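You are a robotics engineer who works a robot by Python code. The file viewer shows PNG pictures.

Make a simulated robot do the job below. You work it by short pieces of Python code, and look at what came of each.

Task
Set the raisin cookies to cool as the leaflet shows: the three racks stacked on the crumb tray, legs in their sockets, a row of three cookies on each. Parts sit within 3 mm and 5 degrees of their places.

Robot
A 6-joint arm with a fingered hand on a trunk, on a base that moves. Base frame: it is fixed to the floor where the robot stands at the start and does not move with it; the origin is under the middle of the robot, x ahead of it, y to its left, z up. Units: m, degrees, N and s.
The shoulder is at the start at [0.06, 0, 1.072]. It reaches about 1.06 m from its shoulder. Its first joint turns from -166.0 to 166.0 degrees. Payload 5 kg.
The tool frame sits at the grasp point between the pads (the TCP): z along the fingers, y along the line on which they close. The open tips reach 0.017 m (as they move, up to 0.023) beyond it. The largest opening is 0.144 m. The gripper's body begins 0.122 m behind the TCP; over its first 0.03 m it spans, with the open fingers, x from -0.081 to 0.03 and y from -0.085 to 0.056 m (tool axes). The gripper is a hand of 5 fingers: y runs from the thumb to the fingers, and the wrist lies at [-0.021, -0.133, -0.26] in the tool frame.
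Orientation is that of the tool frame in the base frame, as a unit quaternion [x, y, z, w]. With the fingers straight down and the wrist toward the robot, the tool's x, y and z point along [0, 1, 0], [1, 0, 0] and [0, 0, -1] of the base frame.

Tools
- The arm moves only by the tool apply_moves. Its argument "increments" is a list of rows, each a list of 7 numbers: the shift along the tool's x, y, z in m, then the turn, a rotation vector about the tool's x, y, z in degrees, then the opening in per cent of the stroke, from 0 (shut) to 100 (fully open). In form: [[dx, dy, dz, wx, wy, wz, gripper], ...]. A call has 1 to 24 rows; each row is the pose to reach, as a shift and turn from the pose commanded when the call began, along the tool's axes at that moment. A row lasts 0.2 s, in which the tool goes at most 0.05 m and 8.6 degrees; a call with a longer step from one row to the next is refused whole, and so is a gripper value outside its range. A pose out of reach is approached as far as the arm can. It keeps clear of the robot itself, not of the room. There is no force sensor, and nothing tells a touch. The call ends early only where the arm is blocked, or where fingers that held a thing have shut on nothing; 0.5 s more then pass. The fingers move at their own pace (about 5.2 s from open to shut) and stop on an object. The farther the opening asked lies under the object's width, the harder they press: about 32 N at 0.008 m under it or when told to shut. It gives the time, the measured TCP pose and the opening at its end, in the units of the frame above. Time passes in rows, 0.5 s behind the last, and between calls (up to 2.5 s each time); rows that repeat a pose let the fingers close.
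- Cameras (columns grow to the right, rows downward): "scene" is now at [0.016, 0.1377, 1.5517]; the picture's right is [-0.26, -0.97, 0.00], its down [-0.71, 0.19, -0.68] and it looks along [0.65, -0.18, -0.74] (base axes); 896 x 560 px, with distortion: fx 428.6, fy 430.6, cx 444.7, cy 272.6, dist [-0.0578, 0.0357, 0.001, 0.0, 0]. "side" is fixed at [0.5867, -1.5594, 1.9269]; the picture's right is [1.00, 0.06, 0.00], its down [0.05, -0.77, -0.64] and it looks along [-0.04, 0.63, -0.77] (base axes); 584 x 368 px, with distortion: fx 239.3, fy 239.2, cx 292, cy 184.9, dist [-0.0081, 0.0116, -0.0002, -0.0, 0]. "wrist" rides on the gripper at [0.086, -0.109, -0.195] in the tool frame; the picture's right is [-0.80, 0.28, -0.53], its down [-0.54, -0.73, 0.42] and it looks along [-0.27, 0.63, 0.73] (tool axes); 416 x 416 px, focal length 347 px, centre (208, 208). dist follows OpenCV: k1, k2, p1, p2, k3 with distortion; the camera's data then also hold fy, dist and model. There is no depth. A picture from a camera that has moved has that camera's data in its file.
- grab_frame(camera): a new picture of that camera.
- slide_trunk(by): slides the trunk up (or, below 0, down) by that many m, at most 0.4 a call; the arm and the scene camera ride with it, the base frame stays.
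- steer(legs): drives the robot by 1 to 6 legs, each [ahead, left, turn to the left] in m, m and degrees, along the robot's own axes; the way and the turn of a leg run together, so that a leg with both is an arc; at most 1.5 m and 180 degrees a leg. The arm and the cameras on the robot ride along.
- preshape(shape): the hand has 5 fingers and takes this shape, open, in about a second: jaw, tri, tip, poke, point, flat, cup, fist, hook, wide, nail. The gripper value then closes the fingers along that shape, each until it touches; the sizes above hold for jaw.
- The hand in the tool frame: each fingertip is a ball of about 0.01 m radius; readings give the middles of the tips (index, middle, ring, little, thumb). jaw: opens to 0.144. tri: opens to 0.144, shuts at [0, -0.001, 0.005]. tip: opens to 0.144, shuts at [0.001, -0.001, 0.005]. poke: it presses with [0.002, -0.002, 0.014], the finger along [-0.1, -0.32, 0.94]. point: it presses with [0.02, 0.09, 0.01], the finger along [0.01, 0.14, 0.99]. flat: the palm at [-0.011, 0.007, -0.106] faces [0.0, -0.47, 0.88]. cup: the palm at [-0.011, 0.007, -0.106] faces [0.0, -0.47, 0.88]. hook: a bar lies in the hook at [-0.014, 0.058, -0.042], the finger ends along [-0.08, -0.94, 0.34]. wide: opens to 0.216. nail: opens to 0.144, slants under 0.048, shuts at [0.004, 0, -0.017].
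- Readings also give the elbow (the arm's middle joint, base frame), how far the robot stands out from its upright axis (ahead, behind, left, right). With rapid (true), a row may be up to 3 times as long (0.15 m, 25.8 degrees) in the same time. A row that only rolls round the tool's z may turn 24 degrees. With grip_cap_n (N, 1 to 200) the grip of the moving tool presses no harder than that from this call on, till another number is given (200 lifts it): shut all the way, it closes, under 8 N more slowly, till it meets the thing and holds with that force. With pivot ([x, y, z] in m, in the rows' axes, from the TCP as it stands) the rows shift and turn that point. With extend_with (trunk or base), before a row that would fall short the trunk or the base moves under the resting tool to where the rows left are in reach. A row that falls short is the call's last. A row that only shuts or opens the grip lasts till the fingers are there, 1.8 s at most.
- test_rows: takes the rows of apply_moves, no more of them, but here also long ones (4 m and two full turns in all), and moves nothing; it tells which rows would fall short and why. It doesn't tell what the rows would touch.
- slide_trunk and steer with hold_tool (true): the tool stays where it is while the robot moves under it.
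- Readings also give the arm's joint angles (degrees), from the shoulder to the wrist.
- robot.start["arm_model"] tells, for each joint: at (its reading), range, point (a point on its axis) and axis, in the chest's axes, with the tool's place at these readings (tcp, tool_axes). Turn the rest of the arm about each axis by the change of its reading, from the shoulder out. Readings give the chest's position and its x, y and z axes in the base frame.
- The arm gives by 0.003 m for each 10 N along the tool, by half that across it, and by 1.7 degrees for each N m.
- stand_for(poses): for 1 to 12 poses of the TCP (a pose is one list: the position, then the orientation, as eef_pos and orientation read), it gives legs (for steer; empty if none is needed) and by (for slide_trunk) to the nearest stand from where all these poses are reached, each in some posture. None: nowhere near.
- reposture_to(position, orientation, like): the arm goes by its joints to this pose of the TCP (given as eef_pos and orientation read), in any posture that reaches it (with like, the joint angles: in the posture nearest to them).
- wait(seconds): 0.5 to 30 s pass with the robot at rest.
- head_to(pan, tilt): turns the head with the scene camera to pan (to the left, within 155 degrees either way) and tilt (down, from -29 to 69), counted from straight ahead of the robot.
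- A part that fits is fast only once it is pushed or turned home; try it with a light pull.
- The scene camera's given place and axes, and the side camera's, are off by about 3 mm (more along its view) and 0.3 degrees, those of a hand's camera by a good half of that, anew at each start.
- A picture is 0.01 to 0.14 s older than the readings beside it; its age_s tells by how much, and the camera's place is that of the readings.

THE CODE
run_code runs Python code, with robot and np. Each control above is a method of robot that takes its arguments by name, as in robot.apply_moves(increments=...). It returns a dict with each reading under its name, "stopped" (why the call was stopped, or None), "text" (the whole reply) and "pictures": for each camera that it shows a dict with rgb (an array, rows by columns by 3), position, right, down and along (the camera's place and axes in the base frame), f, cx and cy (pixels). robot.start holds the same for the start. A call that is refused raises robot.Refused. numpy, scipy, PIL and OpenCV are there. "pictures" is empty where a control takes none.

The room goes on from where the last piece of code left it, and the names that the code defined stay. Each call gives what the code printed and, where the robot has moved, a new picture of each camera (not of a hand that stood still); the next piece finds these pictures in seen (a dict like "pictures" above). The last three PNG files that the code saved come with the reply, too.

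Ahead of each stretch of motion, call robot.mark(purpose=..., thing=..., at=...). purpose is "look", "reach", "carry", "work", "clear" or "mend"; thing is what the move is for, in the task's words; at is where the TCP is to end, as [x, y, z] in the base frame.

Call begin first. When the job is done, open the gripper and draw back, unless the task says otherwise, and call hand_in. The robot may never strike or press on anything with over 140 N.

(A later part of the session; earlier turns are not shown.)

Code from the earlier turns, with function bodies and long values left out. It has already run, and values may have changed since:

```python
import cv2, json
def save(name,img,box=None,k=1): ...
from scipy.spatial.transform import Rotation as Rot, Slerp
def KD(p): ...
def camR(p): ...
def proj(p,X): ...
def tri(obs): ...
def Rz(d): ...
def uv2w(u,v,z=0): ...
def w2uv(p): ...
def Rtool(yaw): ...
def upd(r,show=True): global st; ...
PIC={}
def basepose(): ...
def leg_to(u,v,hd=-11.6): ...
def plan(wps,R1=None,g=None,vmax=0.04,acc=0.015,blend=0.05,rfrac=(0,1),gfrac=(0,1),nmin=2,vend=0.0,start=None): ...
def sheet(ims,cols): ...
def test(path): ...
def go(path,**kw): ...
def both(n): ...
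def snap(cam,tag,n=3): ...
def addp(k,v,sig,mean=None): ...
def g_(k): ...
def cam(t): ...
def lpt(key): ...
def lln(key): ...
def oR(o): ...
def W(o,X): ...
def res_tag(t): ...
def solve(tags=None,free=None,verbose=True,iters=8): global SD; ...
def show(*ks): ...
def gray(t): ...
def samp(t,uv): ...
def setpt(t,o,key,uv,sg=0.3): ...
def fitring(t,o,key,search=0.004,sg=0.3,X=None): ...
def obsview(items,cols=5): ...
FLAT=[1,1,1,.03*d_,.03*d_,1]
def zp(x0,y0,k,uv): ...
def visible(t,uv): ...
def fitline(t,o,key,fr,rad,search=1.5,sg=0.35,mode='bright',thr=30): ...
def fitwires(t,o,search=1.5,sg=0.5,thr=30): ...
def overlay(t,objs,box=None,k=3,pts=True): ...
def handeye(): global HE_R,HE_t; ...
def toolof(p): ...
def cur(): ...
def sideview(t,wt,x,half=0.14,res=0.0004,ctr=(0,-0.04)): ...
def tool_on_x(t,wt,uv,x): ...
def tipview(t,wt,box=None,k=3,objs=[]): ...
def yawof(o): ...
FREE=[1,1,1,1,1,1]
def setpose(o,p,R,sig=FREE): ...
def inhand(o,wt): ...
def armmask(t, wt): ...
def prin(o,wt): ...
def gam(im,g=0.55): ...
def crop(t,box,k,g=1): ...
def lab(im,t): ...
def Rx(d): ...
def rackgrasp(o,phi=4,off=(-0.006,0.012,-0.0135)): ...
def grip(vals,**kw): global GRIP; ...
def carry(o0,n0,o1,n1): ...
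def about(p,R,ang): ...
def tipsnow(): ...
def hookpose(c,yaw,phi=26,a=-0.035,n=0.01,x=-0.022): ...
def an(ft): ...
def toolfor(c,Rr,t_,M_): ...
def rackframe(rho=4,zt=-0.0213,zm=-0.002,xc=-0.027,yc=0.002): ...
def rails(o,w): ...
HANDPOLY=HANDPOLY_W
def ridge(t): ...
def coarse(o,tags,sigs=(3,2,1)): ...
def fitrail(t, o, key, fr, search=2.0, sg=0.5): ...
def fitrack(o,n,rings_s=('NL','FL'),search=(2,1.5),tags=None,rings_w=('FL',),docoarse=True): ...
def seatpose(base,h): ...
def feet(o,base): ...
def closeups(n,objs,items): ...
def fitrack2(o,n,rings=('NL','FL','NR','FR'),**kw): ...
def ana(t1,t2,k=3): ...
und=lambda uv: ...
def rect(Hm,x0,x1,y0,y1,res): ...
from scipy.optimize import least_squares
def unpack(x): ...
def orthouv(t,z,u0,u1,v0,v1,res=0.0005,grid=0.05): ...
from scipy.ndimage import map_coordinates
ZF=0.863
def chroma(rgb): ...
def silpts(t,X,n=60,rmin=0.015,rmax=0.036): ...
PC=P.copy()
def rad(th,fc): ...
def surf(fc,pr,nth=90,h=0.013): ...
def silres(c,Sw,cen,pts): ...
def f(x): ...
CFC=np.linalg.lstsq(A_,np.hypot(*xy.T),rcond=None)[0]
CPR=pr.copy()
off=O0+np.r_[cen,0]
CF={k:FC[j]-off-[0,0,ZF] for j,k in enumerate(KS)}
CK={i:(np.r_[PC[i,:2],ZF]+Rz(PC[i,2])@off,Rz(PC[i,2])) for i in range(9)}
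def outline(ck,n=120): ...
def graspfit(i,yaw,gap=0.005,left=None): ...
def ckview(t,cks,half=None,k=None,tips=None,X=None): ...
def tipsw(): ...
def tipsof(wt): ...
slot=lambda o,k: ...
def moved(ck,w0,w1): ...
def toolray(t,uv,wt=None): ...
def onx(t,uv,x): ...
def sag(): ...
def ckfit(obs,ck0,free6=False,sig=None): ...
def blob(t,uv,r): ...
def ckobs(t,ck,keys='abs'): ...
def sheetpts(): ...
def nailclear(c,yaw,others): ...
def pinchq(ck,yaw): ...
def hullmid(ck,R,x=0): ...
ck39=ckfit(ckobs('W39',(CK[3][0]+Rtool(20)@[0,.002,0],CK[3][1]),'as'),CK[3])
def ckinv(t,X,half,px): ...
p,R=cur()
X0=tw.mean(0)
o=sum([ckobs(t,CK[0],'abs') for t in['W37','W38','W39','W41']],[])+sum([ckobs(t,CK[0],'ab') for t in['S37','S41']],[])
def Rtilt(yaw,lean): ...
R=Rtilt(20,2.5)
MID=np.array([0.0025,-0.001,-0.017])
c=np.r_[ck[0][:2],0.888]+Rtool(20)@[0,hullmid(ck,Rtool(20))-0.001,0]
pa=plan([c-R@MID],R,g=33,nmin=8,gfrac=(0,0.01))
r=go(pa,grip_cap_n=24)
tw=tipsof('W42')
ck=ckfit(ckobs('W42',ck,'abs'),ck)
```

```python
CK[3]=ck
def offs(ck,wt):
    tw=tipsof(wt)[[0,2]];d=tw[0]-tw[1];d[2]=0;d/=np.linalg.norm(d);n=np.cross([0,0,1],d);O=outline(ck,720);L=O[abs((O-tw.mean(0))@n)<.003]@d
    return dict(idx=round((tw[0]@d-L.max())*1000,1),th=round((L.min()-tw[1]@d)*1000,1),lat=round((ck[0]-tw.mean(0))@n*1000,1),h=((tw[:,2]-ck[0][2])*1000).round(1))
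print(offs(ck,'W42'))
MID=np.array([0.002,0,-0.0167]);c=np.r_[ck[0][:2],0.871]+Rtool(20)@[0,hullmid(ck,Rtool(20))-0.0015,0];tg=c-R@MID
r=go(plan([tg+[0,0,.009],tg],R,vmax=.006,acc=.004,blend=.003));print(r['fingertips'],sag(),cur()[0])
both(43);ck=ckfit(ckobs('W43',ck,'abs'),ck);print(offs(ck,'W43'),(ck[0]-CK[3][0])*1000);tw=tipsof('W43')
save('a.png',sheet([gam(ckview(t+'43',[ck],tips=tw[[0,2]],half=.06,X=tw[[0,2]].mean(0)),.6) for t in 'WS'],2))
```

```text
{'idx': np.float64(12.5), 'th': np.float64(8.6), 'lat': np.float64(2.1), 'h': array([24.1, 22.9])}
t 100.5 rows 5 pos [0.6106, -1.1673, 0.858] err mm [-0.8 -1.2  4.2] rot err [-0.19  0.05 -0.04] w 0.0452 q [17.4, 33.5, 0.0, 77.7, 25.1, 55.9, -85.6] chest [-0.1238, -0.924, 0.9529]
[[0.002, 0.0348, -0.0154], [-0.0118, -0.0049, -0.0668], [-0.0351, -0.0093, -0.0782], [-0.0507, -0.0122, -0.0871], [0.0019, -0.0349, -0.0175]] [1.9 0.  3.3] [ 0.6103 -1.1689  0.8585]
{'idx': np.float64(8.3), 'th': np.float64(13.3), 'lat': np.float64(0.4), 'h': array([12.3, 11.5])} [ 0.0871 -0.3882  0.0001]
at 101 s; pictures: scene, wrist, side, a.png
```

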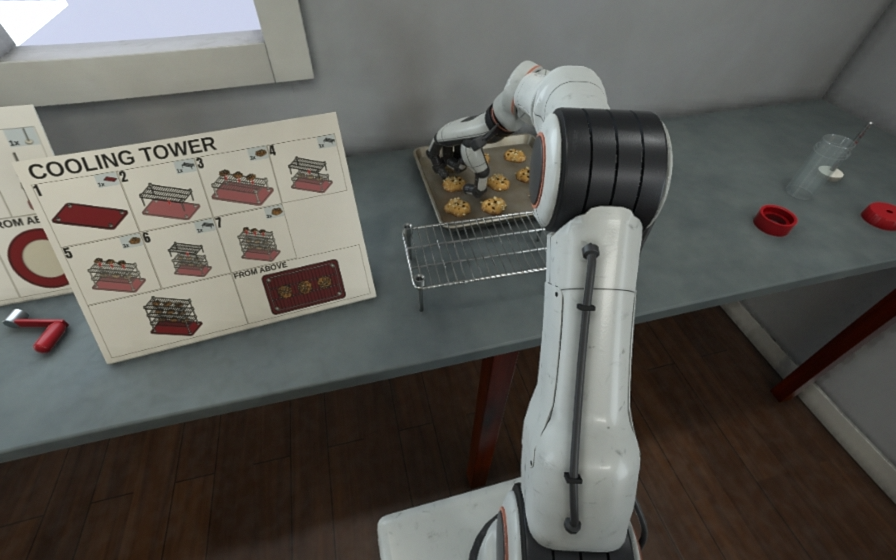

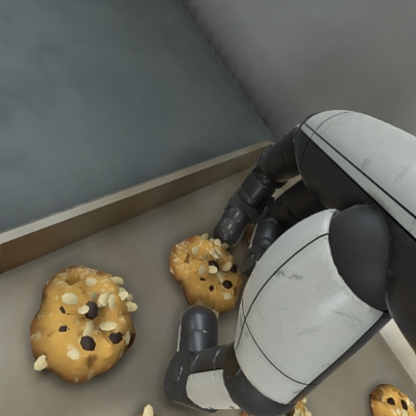

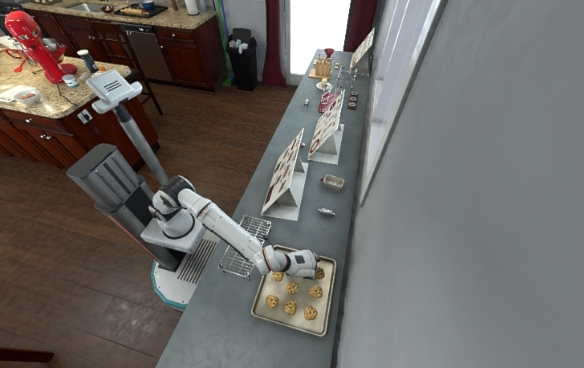

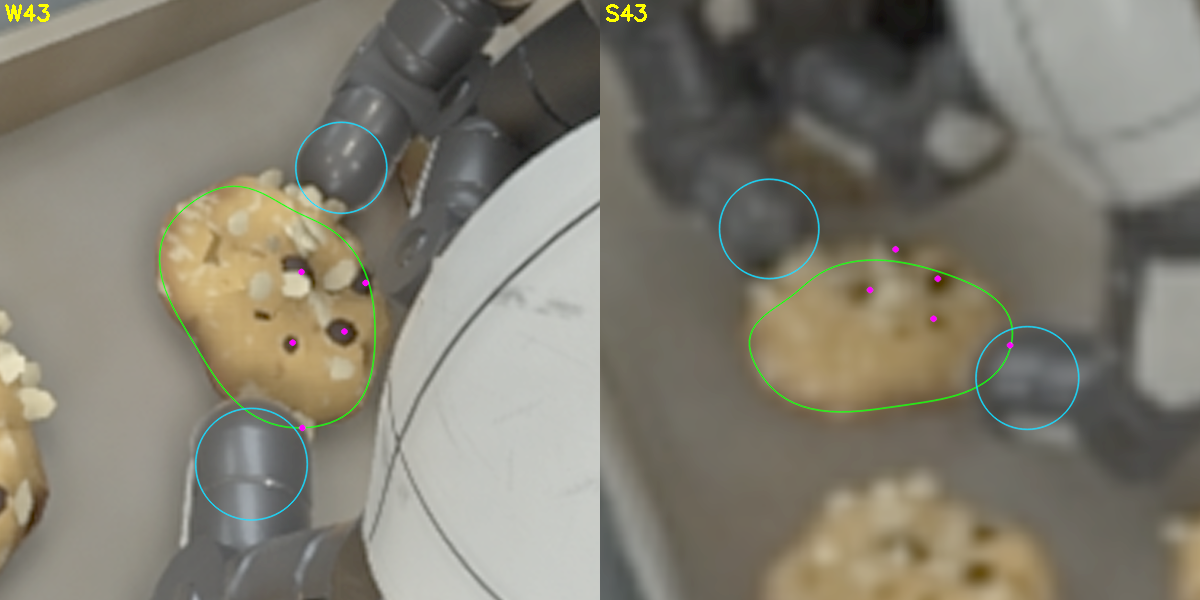

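```python
r=grip([0],grip_cap_n=5);print(sag(),cur()[0],tipsnow()[[0,4]].round(4))
both(44);ck44=ckfit(ckobs('W44',ck,'abs'),ck);print(offs(ck44,'W44'),(ck44[0]-ck[0])*1000);tw=tipsof('W44')
save('a.png',sheet([gam(ckview(t+'44',[ck],tips=tw[[0,2]],half=.05,X=tw[[0,2]].mean(0)),.6) for t in 'WS'],2))
```

```text
t 101.6 None w 0.0405 [[0.0024, 0.0303, -0.0158], [-0.0126, -0.006, -0.0757], [-0.0358, -0.0094, -0.0851], [-0.0507, -0.0107, -0.0934], [0.002, -0.0312, -0.0191]]
[ 1.5 -1.2  2.9] [ 0.6105 -1.1679  0.858 ] [[ 0.0031  0.0298 -0.0128]
 [ 0.0028 -0.0308 -0.0162]]
{'idx': np.float64(4.4), 'th': np.float64(9.0), 'lat': np.float64(0.1), 'h': array([12. , 12.9])} [-0.3877  0.6347  0.0001]
at 102 s; pictures: scene, wrist, side, a.png
```

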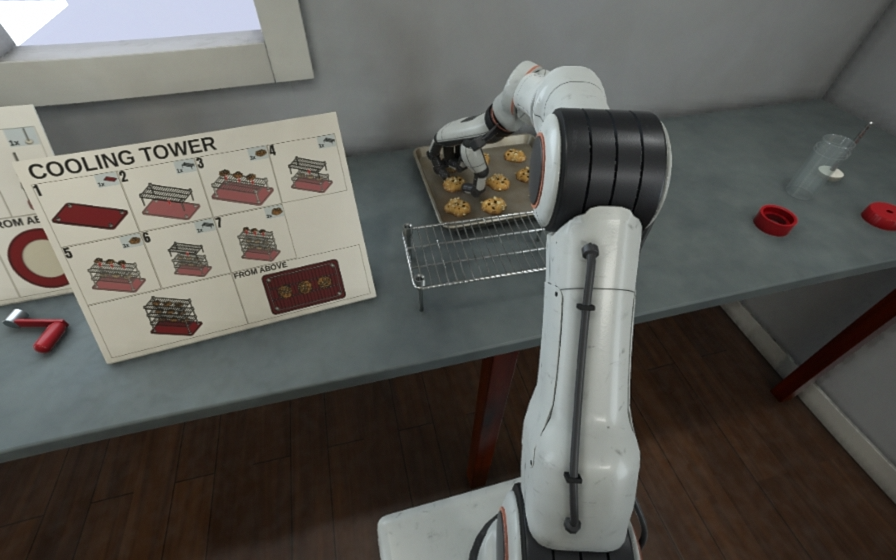

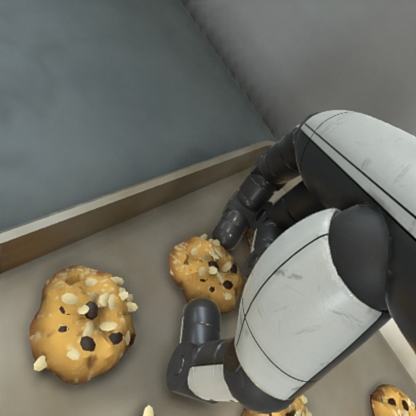

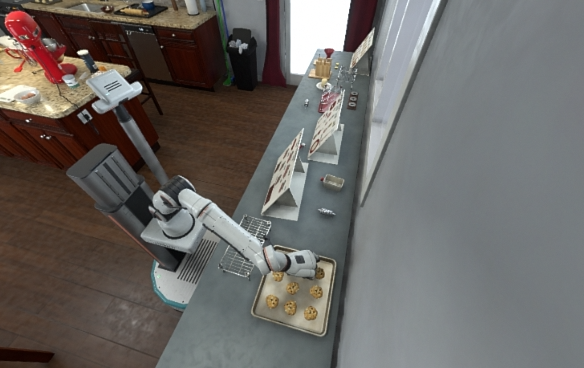

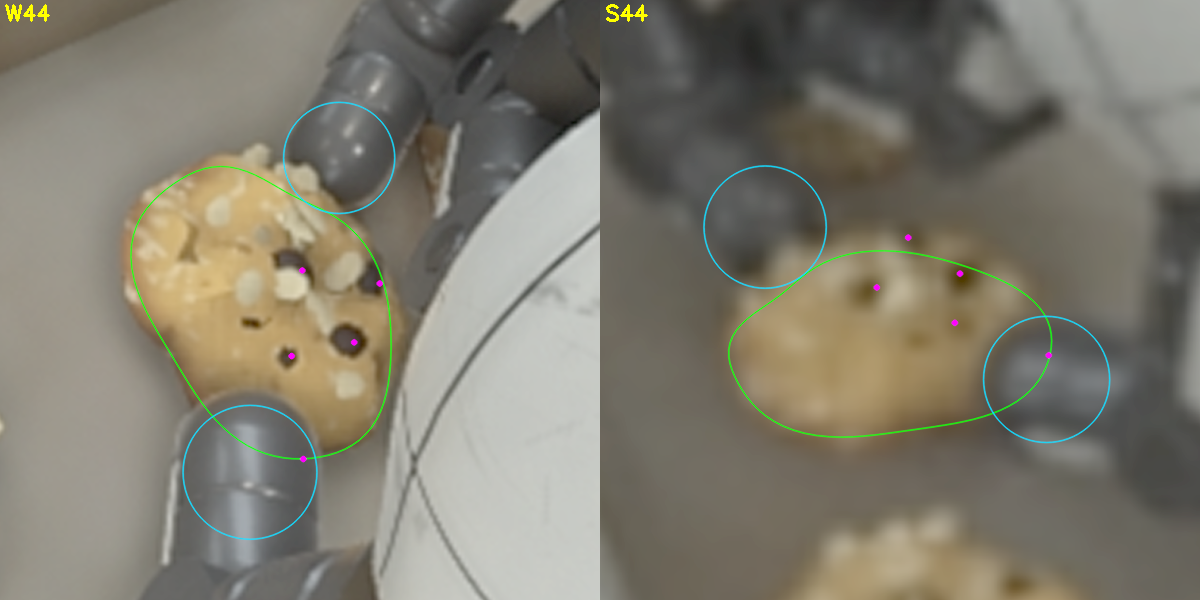

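```python
robot.mark(purpose='carry',thing='raisin cookie',at=(slot('A26',1)).tolist())
p,R=cur();up=R.T@[0,0,1.]
r=upd(robot.apply_moves(increments=[[*(up*z).tolist(),0,0,0,0] for z in(.005,.012,.020,.028,.033)]),show=False)
print(r['t'],r['stopped'],r['grip_width'],r['fingertips'],sag(),cur()[0],tipsnow()[[0,4]].round(4))
both(45);snap('side','D45');ck=moved(ck44,'W44','W45');tw=tipsof('W45')
save('a.png',sheet([gam(ckview(t+'45',[ck],tips=tw[[0,2]],half=.055,X=tw[[0,2]].mean(0)),.7) for t in 'WS'],2))
```

```text
103.2 None 0.0398 [[0.0024, 0.0303, -0.0158], [-0.0123, -0.0039, -0.0809], [-0.0363, -0.0078, -0.0906], [-0.0519, -0.008, -0.0979], [0.0029, -0.0312, -0.0187]] [-0.5  0.2  2.4] [ 0.6098 -1.1667  0.8906] [[ 0.0016  0.0302 -0.0131]
 [ 0.0027 -0.0311 -0.0158]]
at 103 s; pictures: scene, wrist, side, a.png
```

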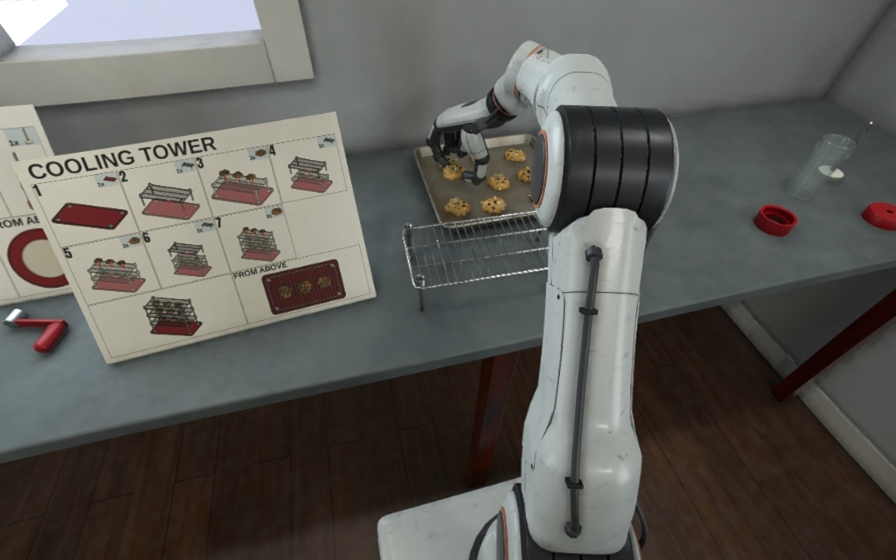

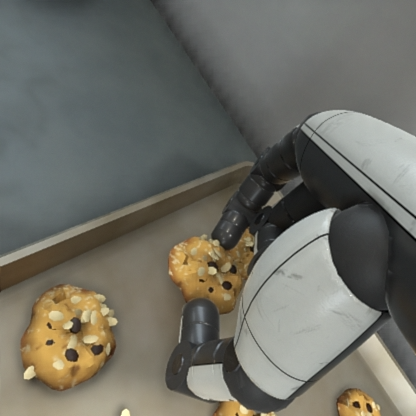

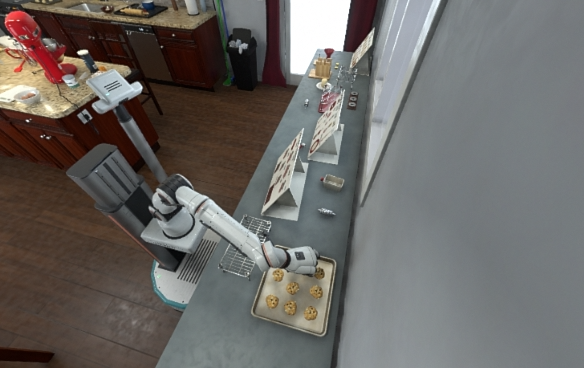

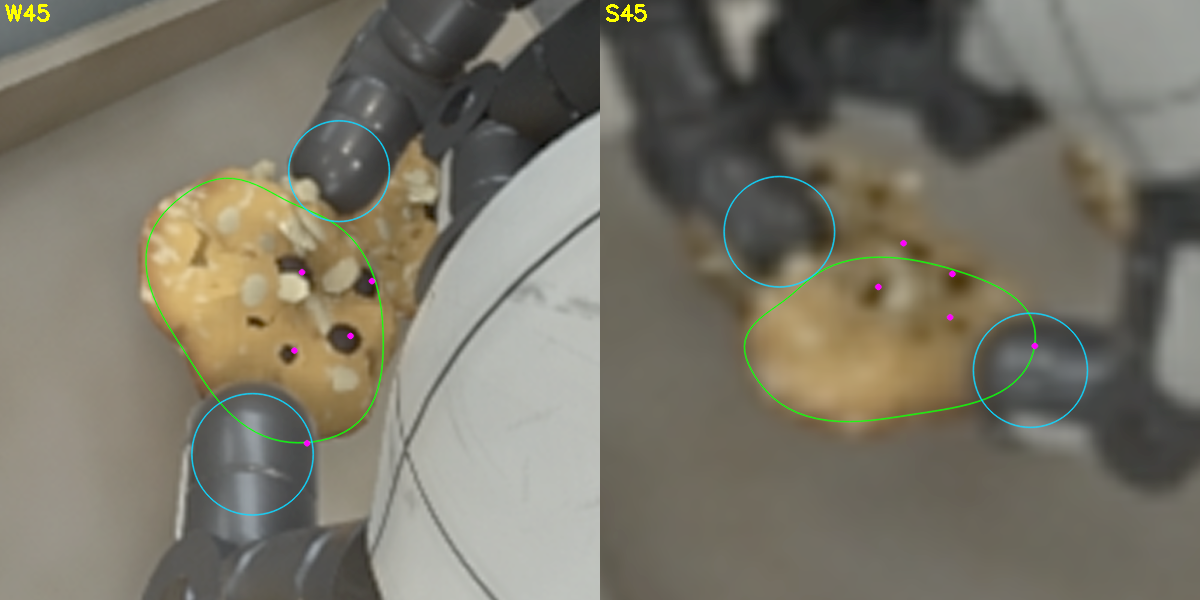

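```python
o45=ckobs('W45',ck,'abs');print([uv.round(2) for _,_,uv in ckobs('W44',ck44,'abs')],[uv.round(2) for _,_,uv in o45])
ck45=ck;p,R=cur()
r=go(plan([p+[-0.005,0,0.015]],Rtilt(-8.4,2.5),nmin=9));print(r['fingertips'],sag())
both(46);ck=moved(ck45,'W45','W46');print([uv.round(2) for _,_,uv in ckobs('W46',ck,'abs')]);tw=tipsof('W46')
save('a.png',sheet([gam(ckview(t+'46',[ck],tips=tw[[0,2]],half=.055,X=tw[[0,2]].mean(0)),.7) for t in 'WS'],2))
```

```text
[array([227.79, 284.42]), array([235.87, 267.46]), array([211.73, 288.88])] [array([226.8 , 285.02]), array([232.95, 269.04]), array([210.43, 289.43])]
t 105.3 rows 9 pos [0.6055, -1.1659, 0.9034] err mm [-0.7  0.4 -1.7] rot err [ 0.21 -0.16  0.13] w 0.0398 q [12.5, 22.8, 0.0, 87.3, 9.1, 38.0, -37.8] chest [-0.1235, -0.924, 0.9528]
[[0.0024, 0.0303, -0.0158], [-0.0123, -0.0039, -0.0809], [-0.0363, -0.0078, -0.0906], [-0.0519, -0.008, -0.0979], [0.0029, -0.0312, -0.0187]] [-0.3  1.4  0.6]
[array([226.64, 284.96]), array([232.76, 269.22]), array([210.41, 289.39])]
at 105 s; pictures: scene, wrist, side, a.png
```

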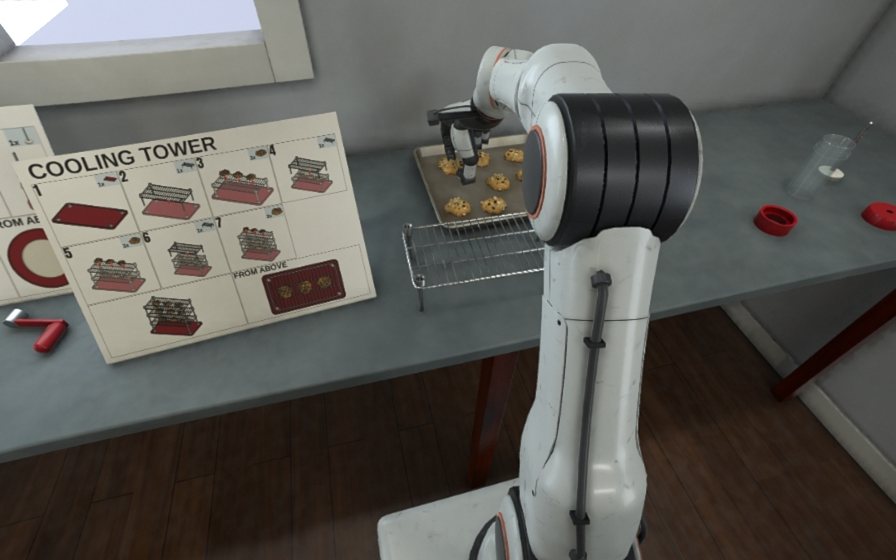

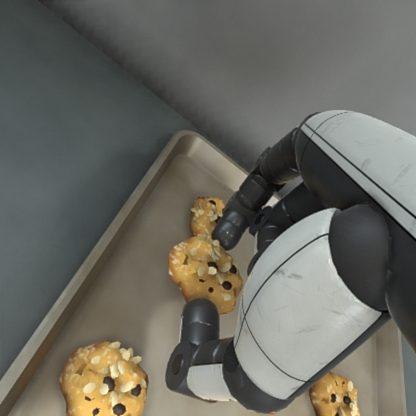

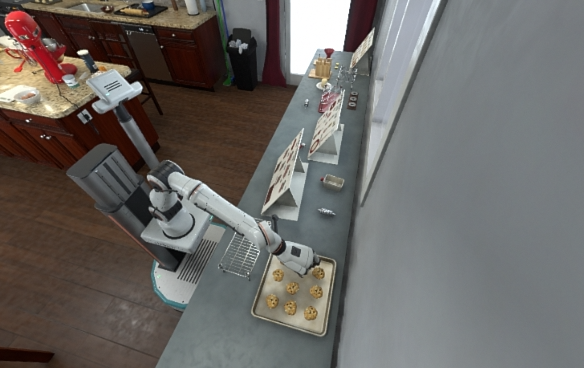

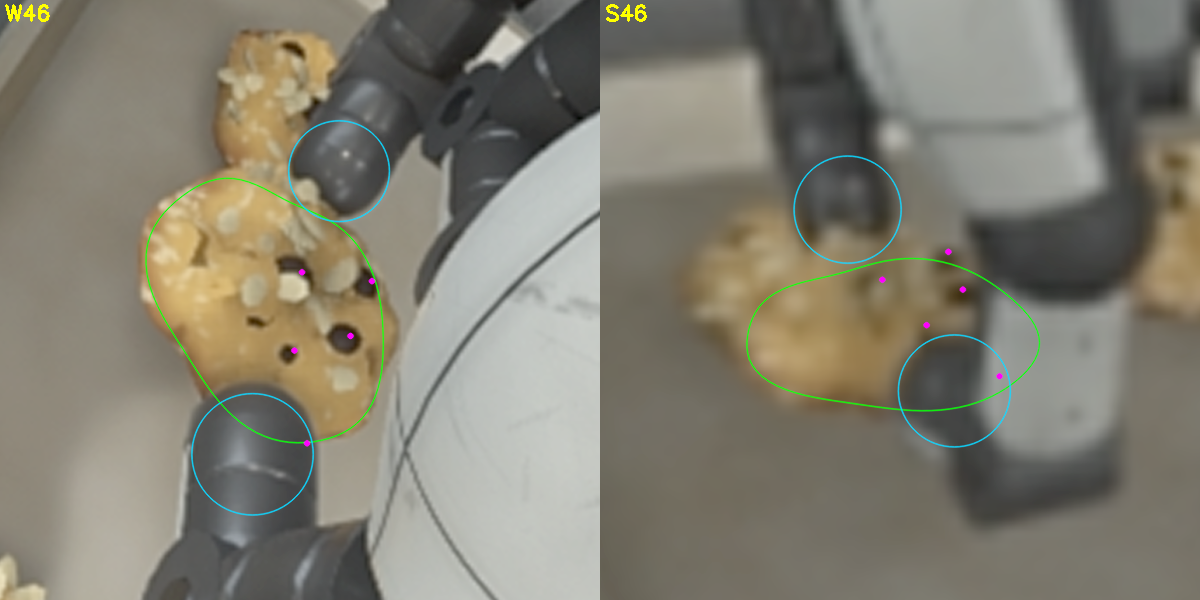

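```python
# top-view texture of the cookie from the close wrist pictures
def ckheight(x,y):
    rho=np.hypot(x,y)/rad(np.arctan2(y,x),CFC);e=CPR[1];return np.where(rho<1,CPR[0]+(0.013-CPR[0])*np.clip(1-rho**e,0,1)**(1/e),0.002),rho
def cktex(t,ck,res=0.00025,half=.035):
    a=np.arange(-half,half+1e-9,res);X,Y=np.meshgrid(a,a,indexing='ij');Z,rho=ckheight(X,Y);uv=proj(cam(t),np.stack([X,Y,Z],-1).reshape(-1,3)@ck[1].T+ck[0]).astype(np.float32)
    return cv2.remap(PIC[t]['rgb'],uv[:,0].reshape(X.shape),uv[:,1].reshape(X.shape),cv2.INTER_CUBIC),rho
CKi={i:(np.r_[PC[i,:2],ZF]+Rz(PC[i,2])@off,Rz(PC[i,2])) for i in range(9)}
tx=[cktex('W28',CKi[i])[0] for i in(0,1,3,4,6,7)];TEX=np.mean(tx,0).astype(np.uint8);rho=cktex('W28',CKi[0])[1]
avg=np.mean([PIC['S%d'%n]['rgb'].astype(float) for n in(28,29,30,31,32,33,34,35,36)],0)
im=avg[255:320,255:355];save('a.png',np.clip(im*1.6,0,255).astype(np.uint8),None,14)
save('b.png',sheet(tx+[TEX],4))
```

```text
at 105 s; pictures: a.png, b.png
```

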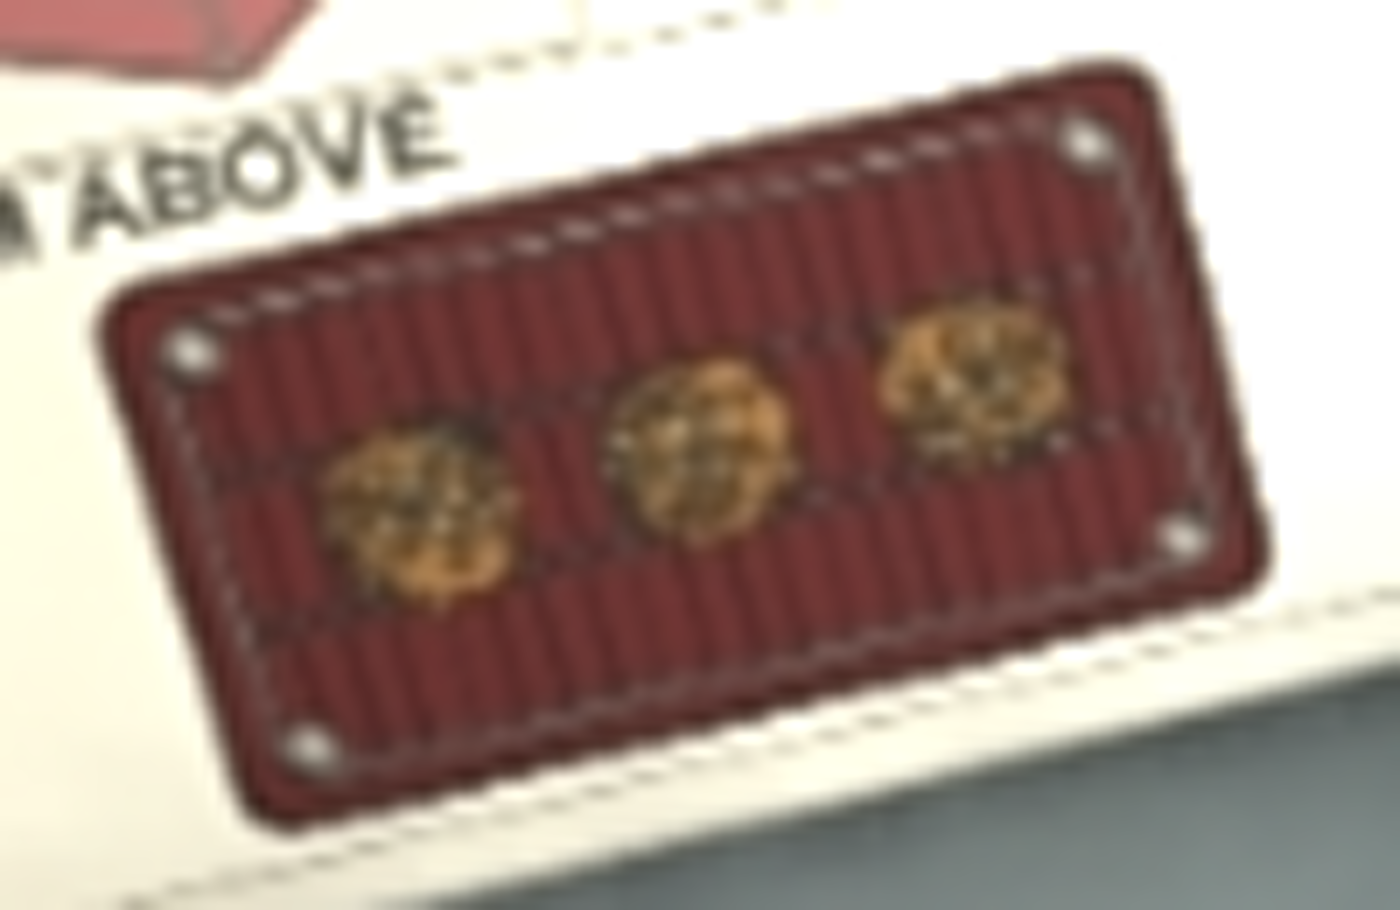

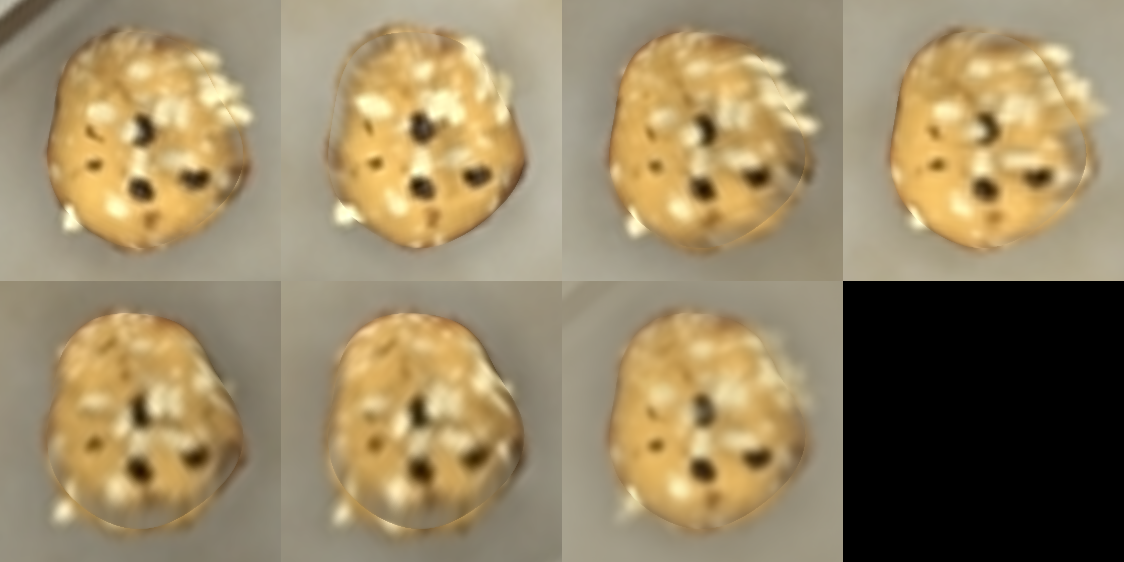

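```python
def undist(t,uv):
    K,D=KD(cam(t));return cv2.undistortPointsIter(np.array(uv,float)[:,None],K,D,None,None,(3,50,1e-9))[:,0]
def brightc(img,uv):
    g=img[...,1];uv=np.array(uv,float)
    for _ in range(8):
        y,x=np.mgrid[int(uv[1])-3:int(uv[1])+5,int(uv[0])-3:int(uv[0])+5];w=np.clip(g[y,x]-50,0,None)*np.exp(-((x-uv[0])**2+(y-uv[1])**2)/2/1.3**2)*(np.hypot(x-uv[0],y-uv[1])<3);uv=np.array([(w*x).sum(),(w*y).sum()])/w.sum()
    return uv
def leafrect(t,img,s0,res=0.00025):
    s_=np.array([brightc(img,u) for u in s0]);loc=np.array([[.0611,.1262],[.0611,-.1262],[-.0611,-.1262],[-.0611,.1262]])
    H=cv2.findHomography(loc,undist(t,s_))[0];X,Y=np.meshgrid(np.arange(.09,-.09-1e-9,-res),np.arange(.16,-.16-1e-9,-res),indexing='ij');n=np.stack([X,Y,X*0+1],-1).reshape(-1,3)@H.T;c=cam(t)
    uv=proj(c,c['position']+(n/n[:,2:])@camR(c).T).astype(np.float32)
    return cv2.remap(img.astype(np.float32),uv[:,0].reshape(X.shape),uv[:,1].reshape(X.shape),cv2.INTER_CUBIC),s_
s0=[zp(255,255,14,u) for u in[(190,350),(1085,142),(1185,540),(310,745)]]
LR,s28=leafrect('S28',avg,s0)
def leaffit(LR,y0s):
    ch=np.clip((LR[...,1]-LR[...,0]*0.42)/28,0,1);out=[];a=np.arange(-.036,.036,.001);X,Y=np.meshgrid(a,a,indexing='ij');im=np.clip(LR*1.8,0,255).astype(np.uint8).copy()
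    for k,y0 in zip((1,0,-1),y0s):
        v=map_coordinates(ch,[(.09-X)/.00025,(.16-Y-k*.079)/.00025],order=1)
        def f(x):
            dx,dy=X-x[0],Y-x[1];d=rad(np.arctan2(dy,dx)-x[2],CFC)+x[3]-np.hypot(dx,dy);return (x[4]+(x[5]-x[4])/(1+np.exp(-d/.001))-v).ravel()
        s=least_squares(f,[0,0,np.radians(y0),0,.1,1],x_scale=[.001,.001,.1,.001,.1,.1]);x=s.x;print(k,'X,Y',round(x[0]*1000,1),round((x[1]+k*.079)*1000,1),'yaw',round(np.degrees(x[2])),round(x[3]*1000,1));out.append((x[0],x[1]+k*.079,x[2]))
        ck=(np.array([x[0],x[1]+k*.079,0]),Rz(np.degrees(x[2])));T=lambda P_:np.round(np.c_[(.16-P_[:,1]),(.09-P_[:,0])]/.00025).astype(np.int32)
        cv2.polylines(im,[T(outline(ck))],True,(0,255,0),1)
        for q in T(np.array([ck[0]+ck[1]@f_ for f_ in CF.values()])): cv2.circle(im,tuple(map(int,q)),3,(255,0,255),-1)
    out=np.array(out);A=[];b=[]
    for k,(x,y,a_) in zip((1,0,-1),out): A+=[[0,np.cos(a_),-np.sin(a_)],[k,np.sin(a_),np.cos(a_)]];b+=[x,y]
    sol=np.linalg.lstsq(np.array(A),np.array(b),rcond=None)[0];print('pitch, centroid from origin',(sol*1000).round(2),'res',((np.array(A)@sol-b)*1000).round(1))
    return im
save('a.png',leaffit(LR,(-130,-50,60)))
```

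```text
1 X,Y -0.5 78.0 yaw -152 0.8
0 X,Y -0.9 -1.1 yaw -27 1.1
-1 X,Y 0.4 -80.1 yaw 74 0.4
pitch, centroid from origin [78.27 -0.45 -0.8 ] res [0.6 1.2 0.2 0.6 0.2 1.2]
at 105 s; pictures: a.png
```

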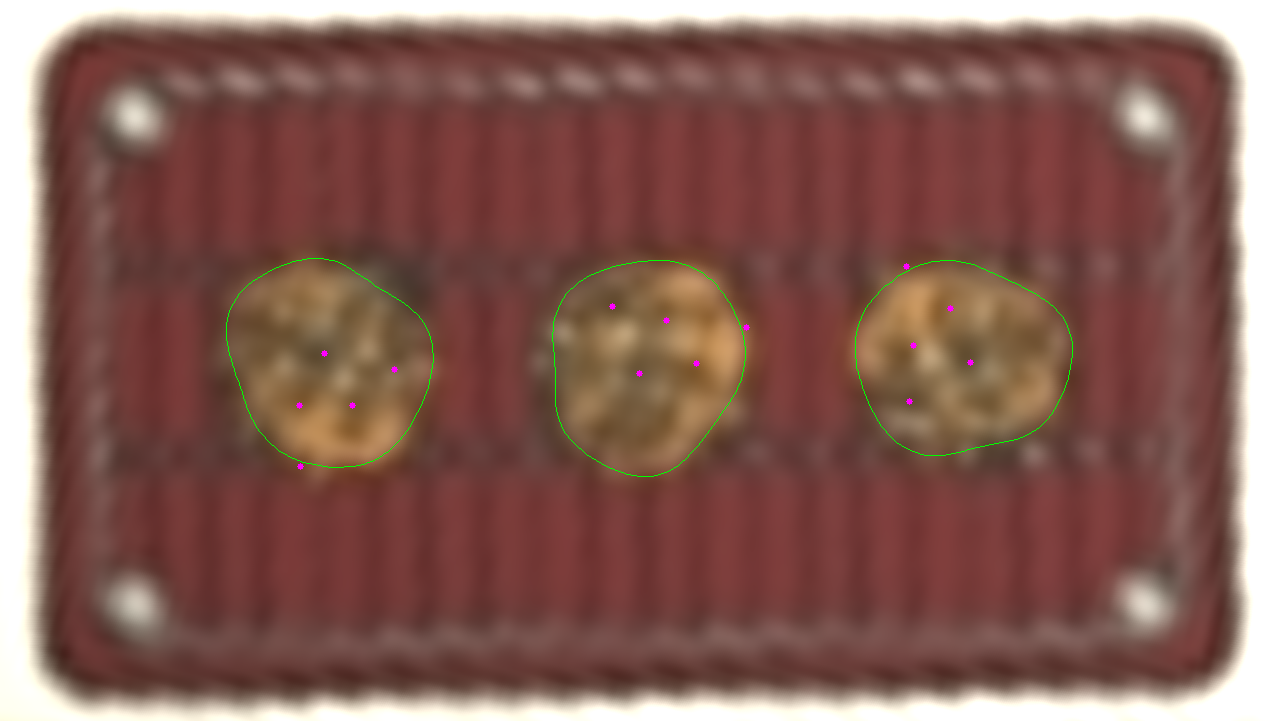

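```python
def basev(): return w2uv(np.r_[basepose()[0],0])[:2]
def drive(u,v):
    b=basev();return upd(robot.steer(legs=[leg_to(u,b[1]+(v-b[1])*1.03)]))
b=basev();print(b,w2uv(slot('A26',1)))
r=go(plan([uv2w(0.745,b[1]-0.10,1.17)],Rtilt(-8.4,2.5),vmax=0.04,acc=0.012))
both(47);ck=moved(ck45,'W45','W47');print([uv.round(2) for _,_,uv in ckobs('W47',ck,'abs')])
if r and not r['stopped'] and r['grip_width']>0.037:
    r=drive(0.06,w2uv(slot('A26',1))[1]+0.10);print(basev())
    both(48);ck=moved(ck45,'W45','W48');print([uv.round(2) for _,_,uv in ckobs('W48',ck,'abs')])
    save('a.png',overlay('W48',['A26'],None,2,False));save('b.png',overlay('S48',['A26'],(330,110,630,290),4,False))
```

```text
[ 0.0648 -0.93  ] [0.7408 0.412  0.9388]
t 108.0 rows 12 pos [0.524, -1.1584, 1.1692] err mm [-2.1  0.1 -0.5] rot err [-0.1   0.28 -0.32] w 0.0398 q [15.2, 11.0, 0.0, 65.6, -9.8, 77.9, -41.1] chest [-0.1239, -0.9239, 0.9528]
[array([227.56, 284.88]), array([235.15, 268.32]), array([211.58, 289.67])]
{'stopped': None, 't': 115.5, 'eef_pos': [0.8197, 0.317, 1.1684], 'orientation': [0.759, 0.651, 0.01, 0.016], 'grip_width': 0.0386, 'joint angles': [15.2, 11.0, 0.0, 65.6, -9.9, 77.9, -41.1], 'robot x, y, heading': [0.1681, 0.5509, -11.4], 'chest position': [0.1719, 0.5529, 0.9519]}
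[0.0572 0.5762]
[array([227.15, 284.38]), array([237.68, 266.23]), array([210.96, 289.85])]
at 116 s; pictures: scene, wrist, side, a.png, b.png
```

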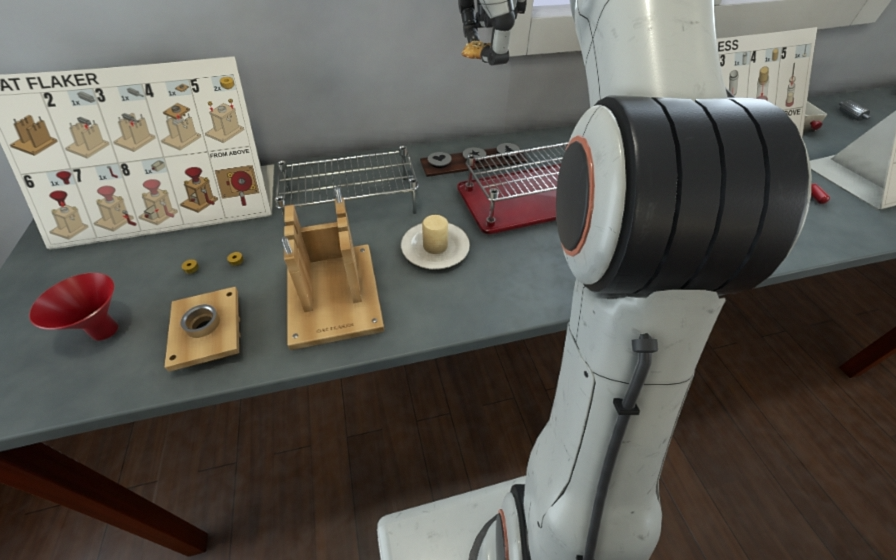

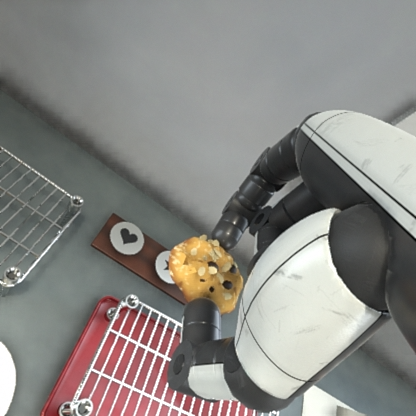

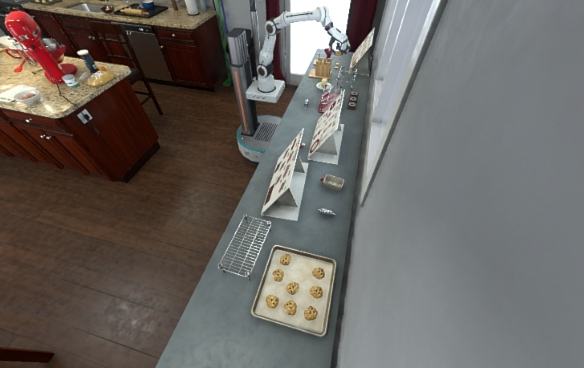

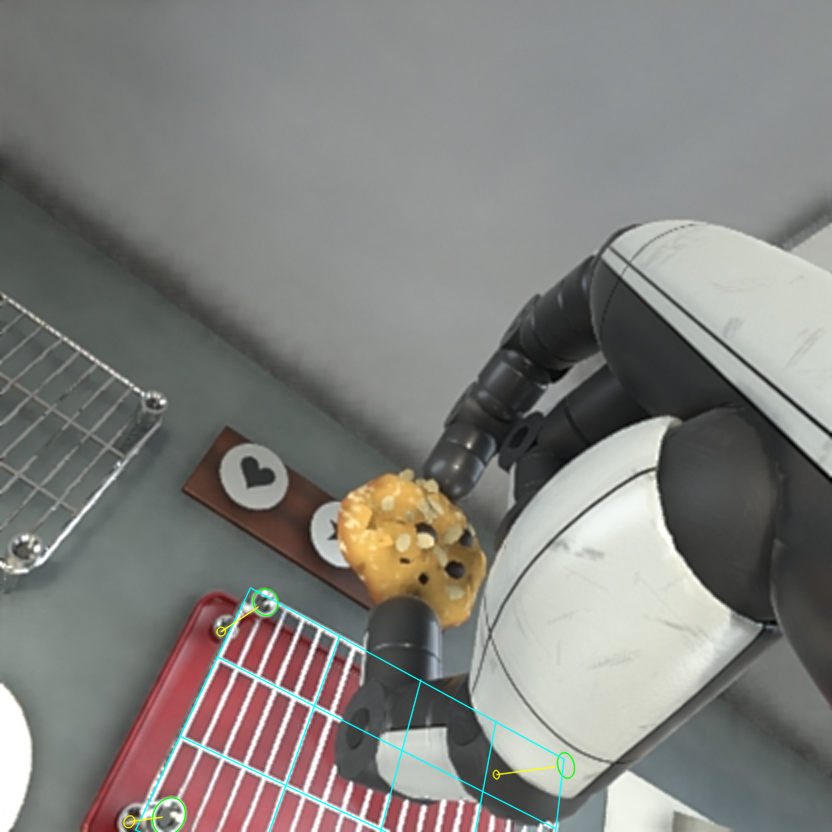

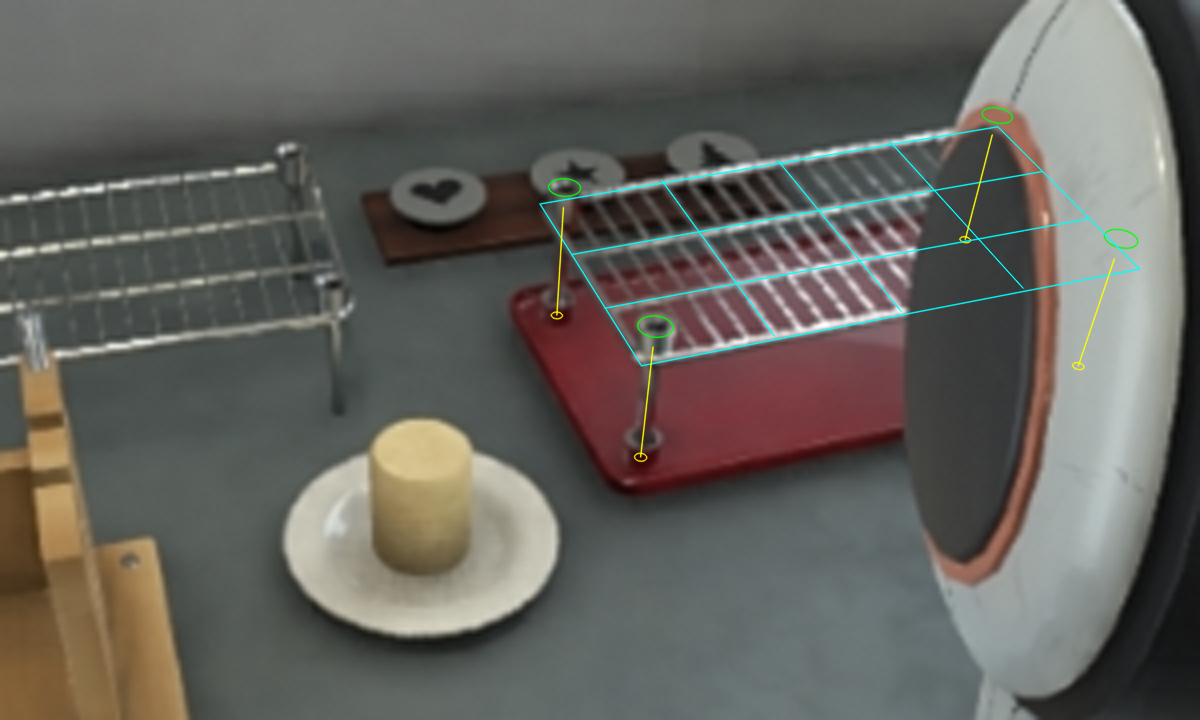

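```python
print(HANDPOLY,FLAT,FREE)
def drive(u,v): return upd(robot.steer(legs=[leg_to(u,v)]))
def ckhand(ck,wt): p,R=toolof(PIC[wt]);return R.T@(ck[0]-p),R.T@ck[1]
def ckheld(wt,H,keys='as'):
    p,R=toolof(PIC[wt]);ck0=(p+R@H[0],R@H[1]);return ckfit(ckobs(wt,ck0,keys),ck0,sig=[.0007,.0007,.0005,.03,.03,.03])
H=ckhand(ck44,'W44');ck=ckheld('W48',H);print(H[0]*1000,ckhand(ck,'W48')[0]*1000)
R=Rtilt(-8.4,2.5);tg=slot('A26',1)-R@ckhand(ck,'W48')[0]
r=go(plan([tg+[0,0,.06],tg+[0,0,.014]],R,vmax=0.04,acc=0.012));both(49)
ck=ckheld('W49',H);print(ckhand(ck,'W49')[0]*1000,oR('A26').T@(ck[0]-slot('A26',1))*1000)
save('a.png',overlay('W49',['A26'],None,3,False));save('b.png',sheet([ckview(t+'49',[ck],half=.07) for t in 'WS'],2))
```

```text
[[130 416]
 [150 372]
 [175 362]
 [205 328]
 [228 275]
 [255 232]
 [215 200]
 [208 180]
 [245 143]
 [292 118]
 [320 106]
 [370 110]
 [416 130]
 [416 416]] [1, 1, 1, np.float64(0.0005235987755982988), np.float64(0.0005235987755982988), 1] [1, 1, 1, 1, 1, 1]
[ 2.3316  2.1072 -4.8862] [ 2.7574  1.6038 -4.6398]
t 118.0 rows 11 pos [0.8064, 0.2491, 0.9482] err mm [ 0.3 -2.5  1.1] rot err [-0.15  0.08 -0.23] w 0.0386 q [22.6, 12.5, 0.0, 94.8, 13.8, 45.2, -52.4] chest [0.172, 0.5527, 0.9519]
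[ 2.6618  1.7706 -4.7053] [ 0.8578 -2.5465 15.1844]
at 118 s; pictures: scene, wrist, side, a.png, b.png
```

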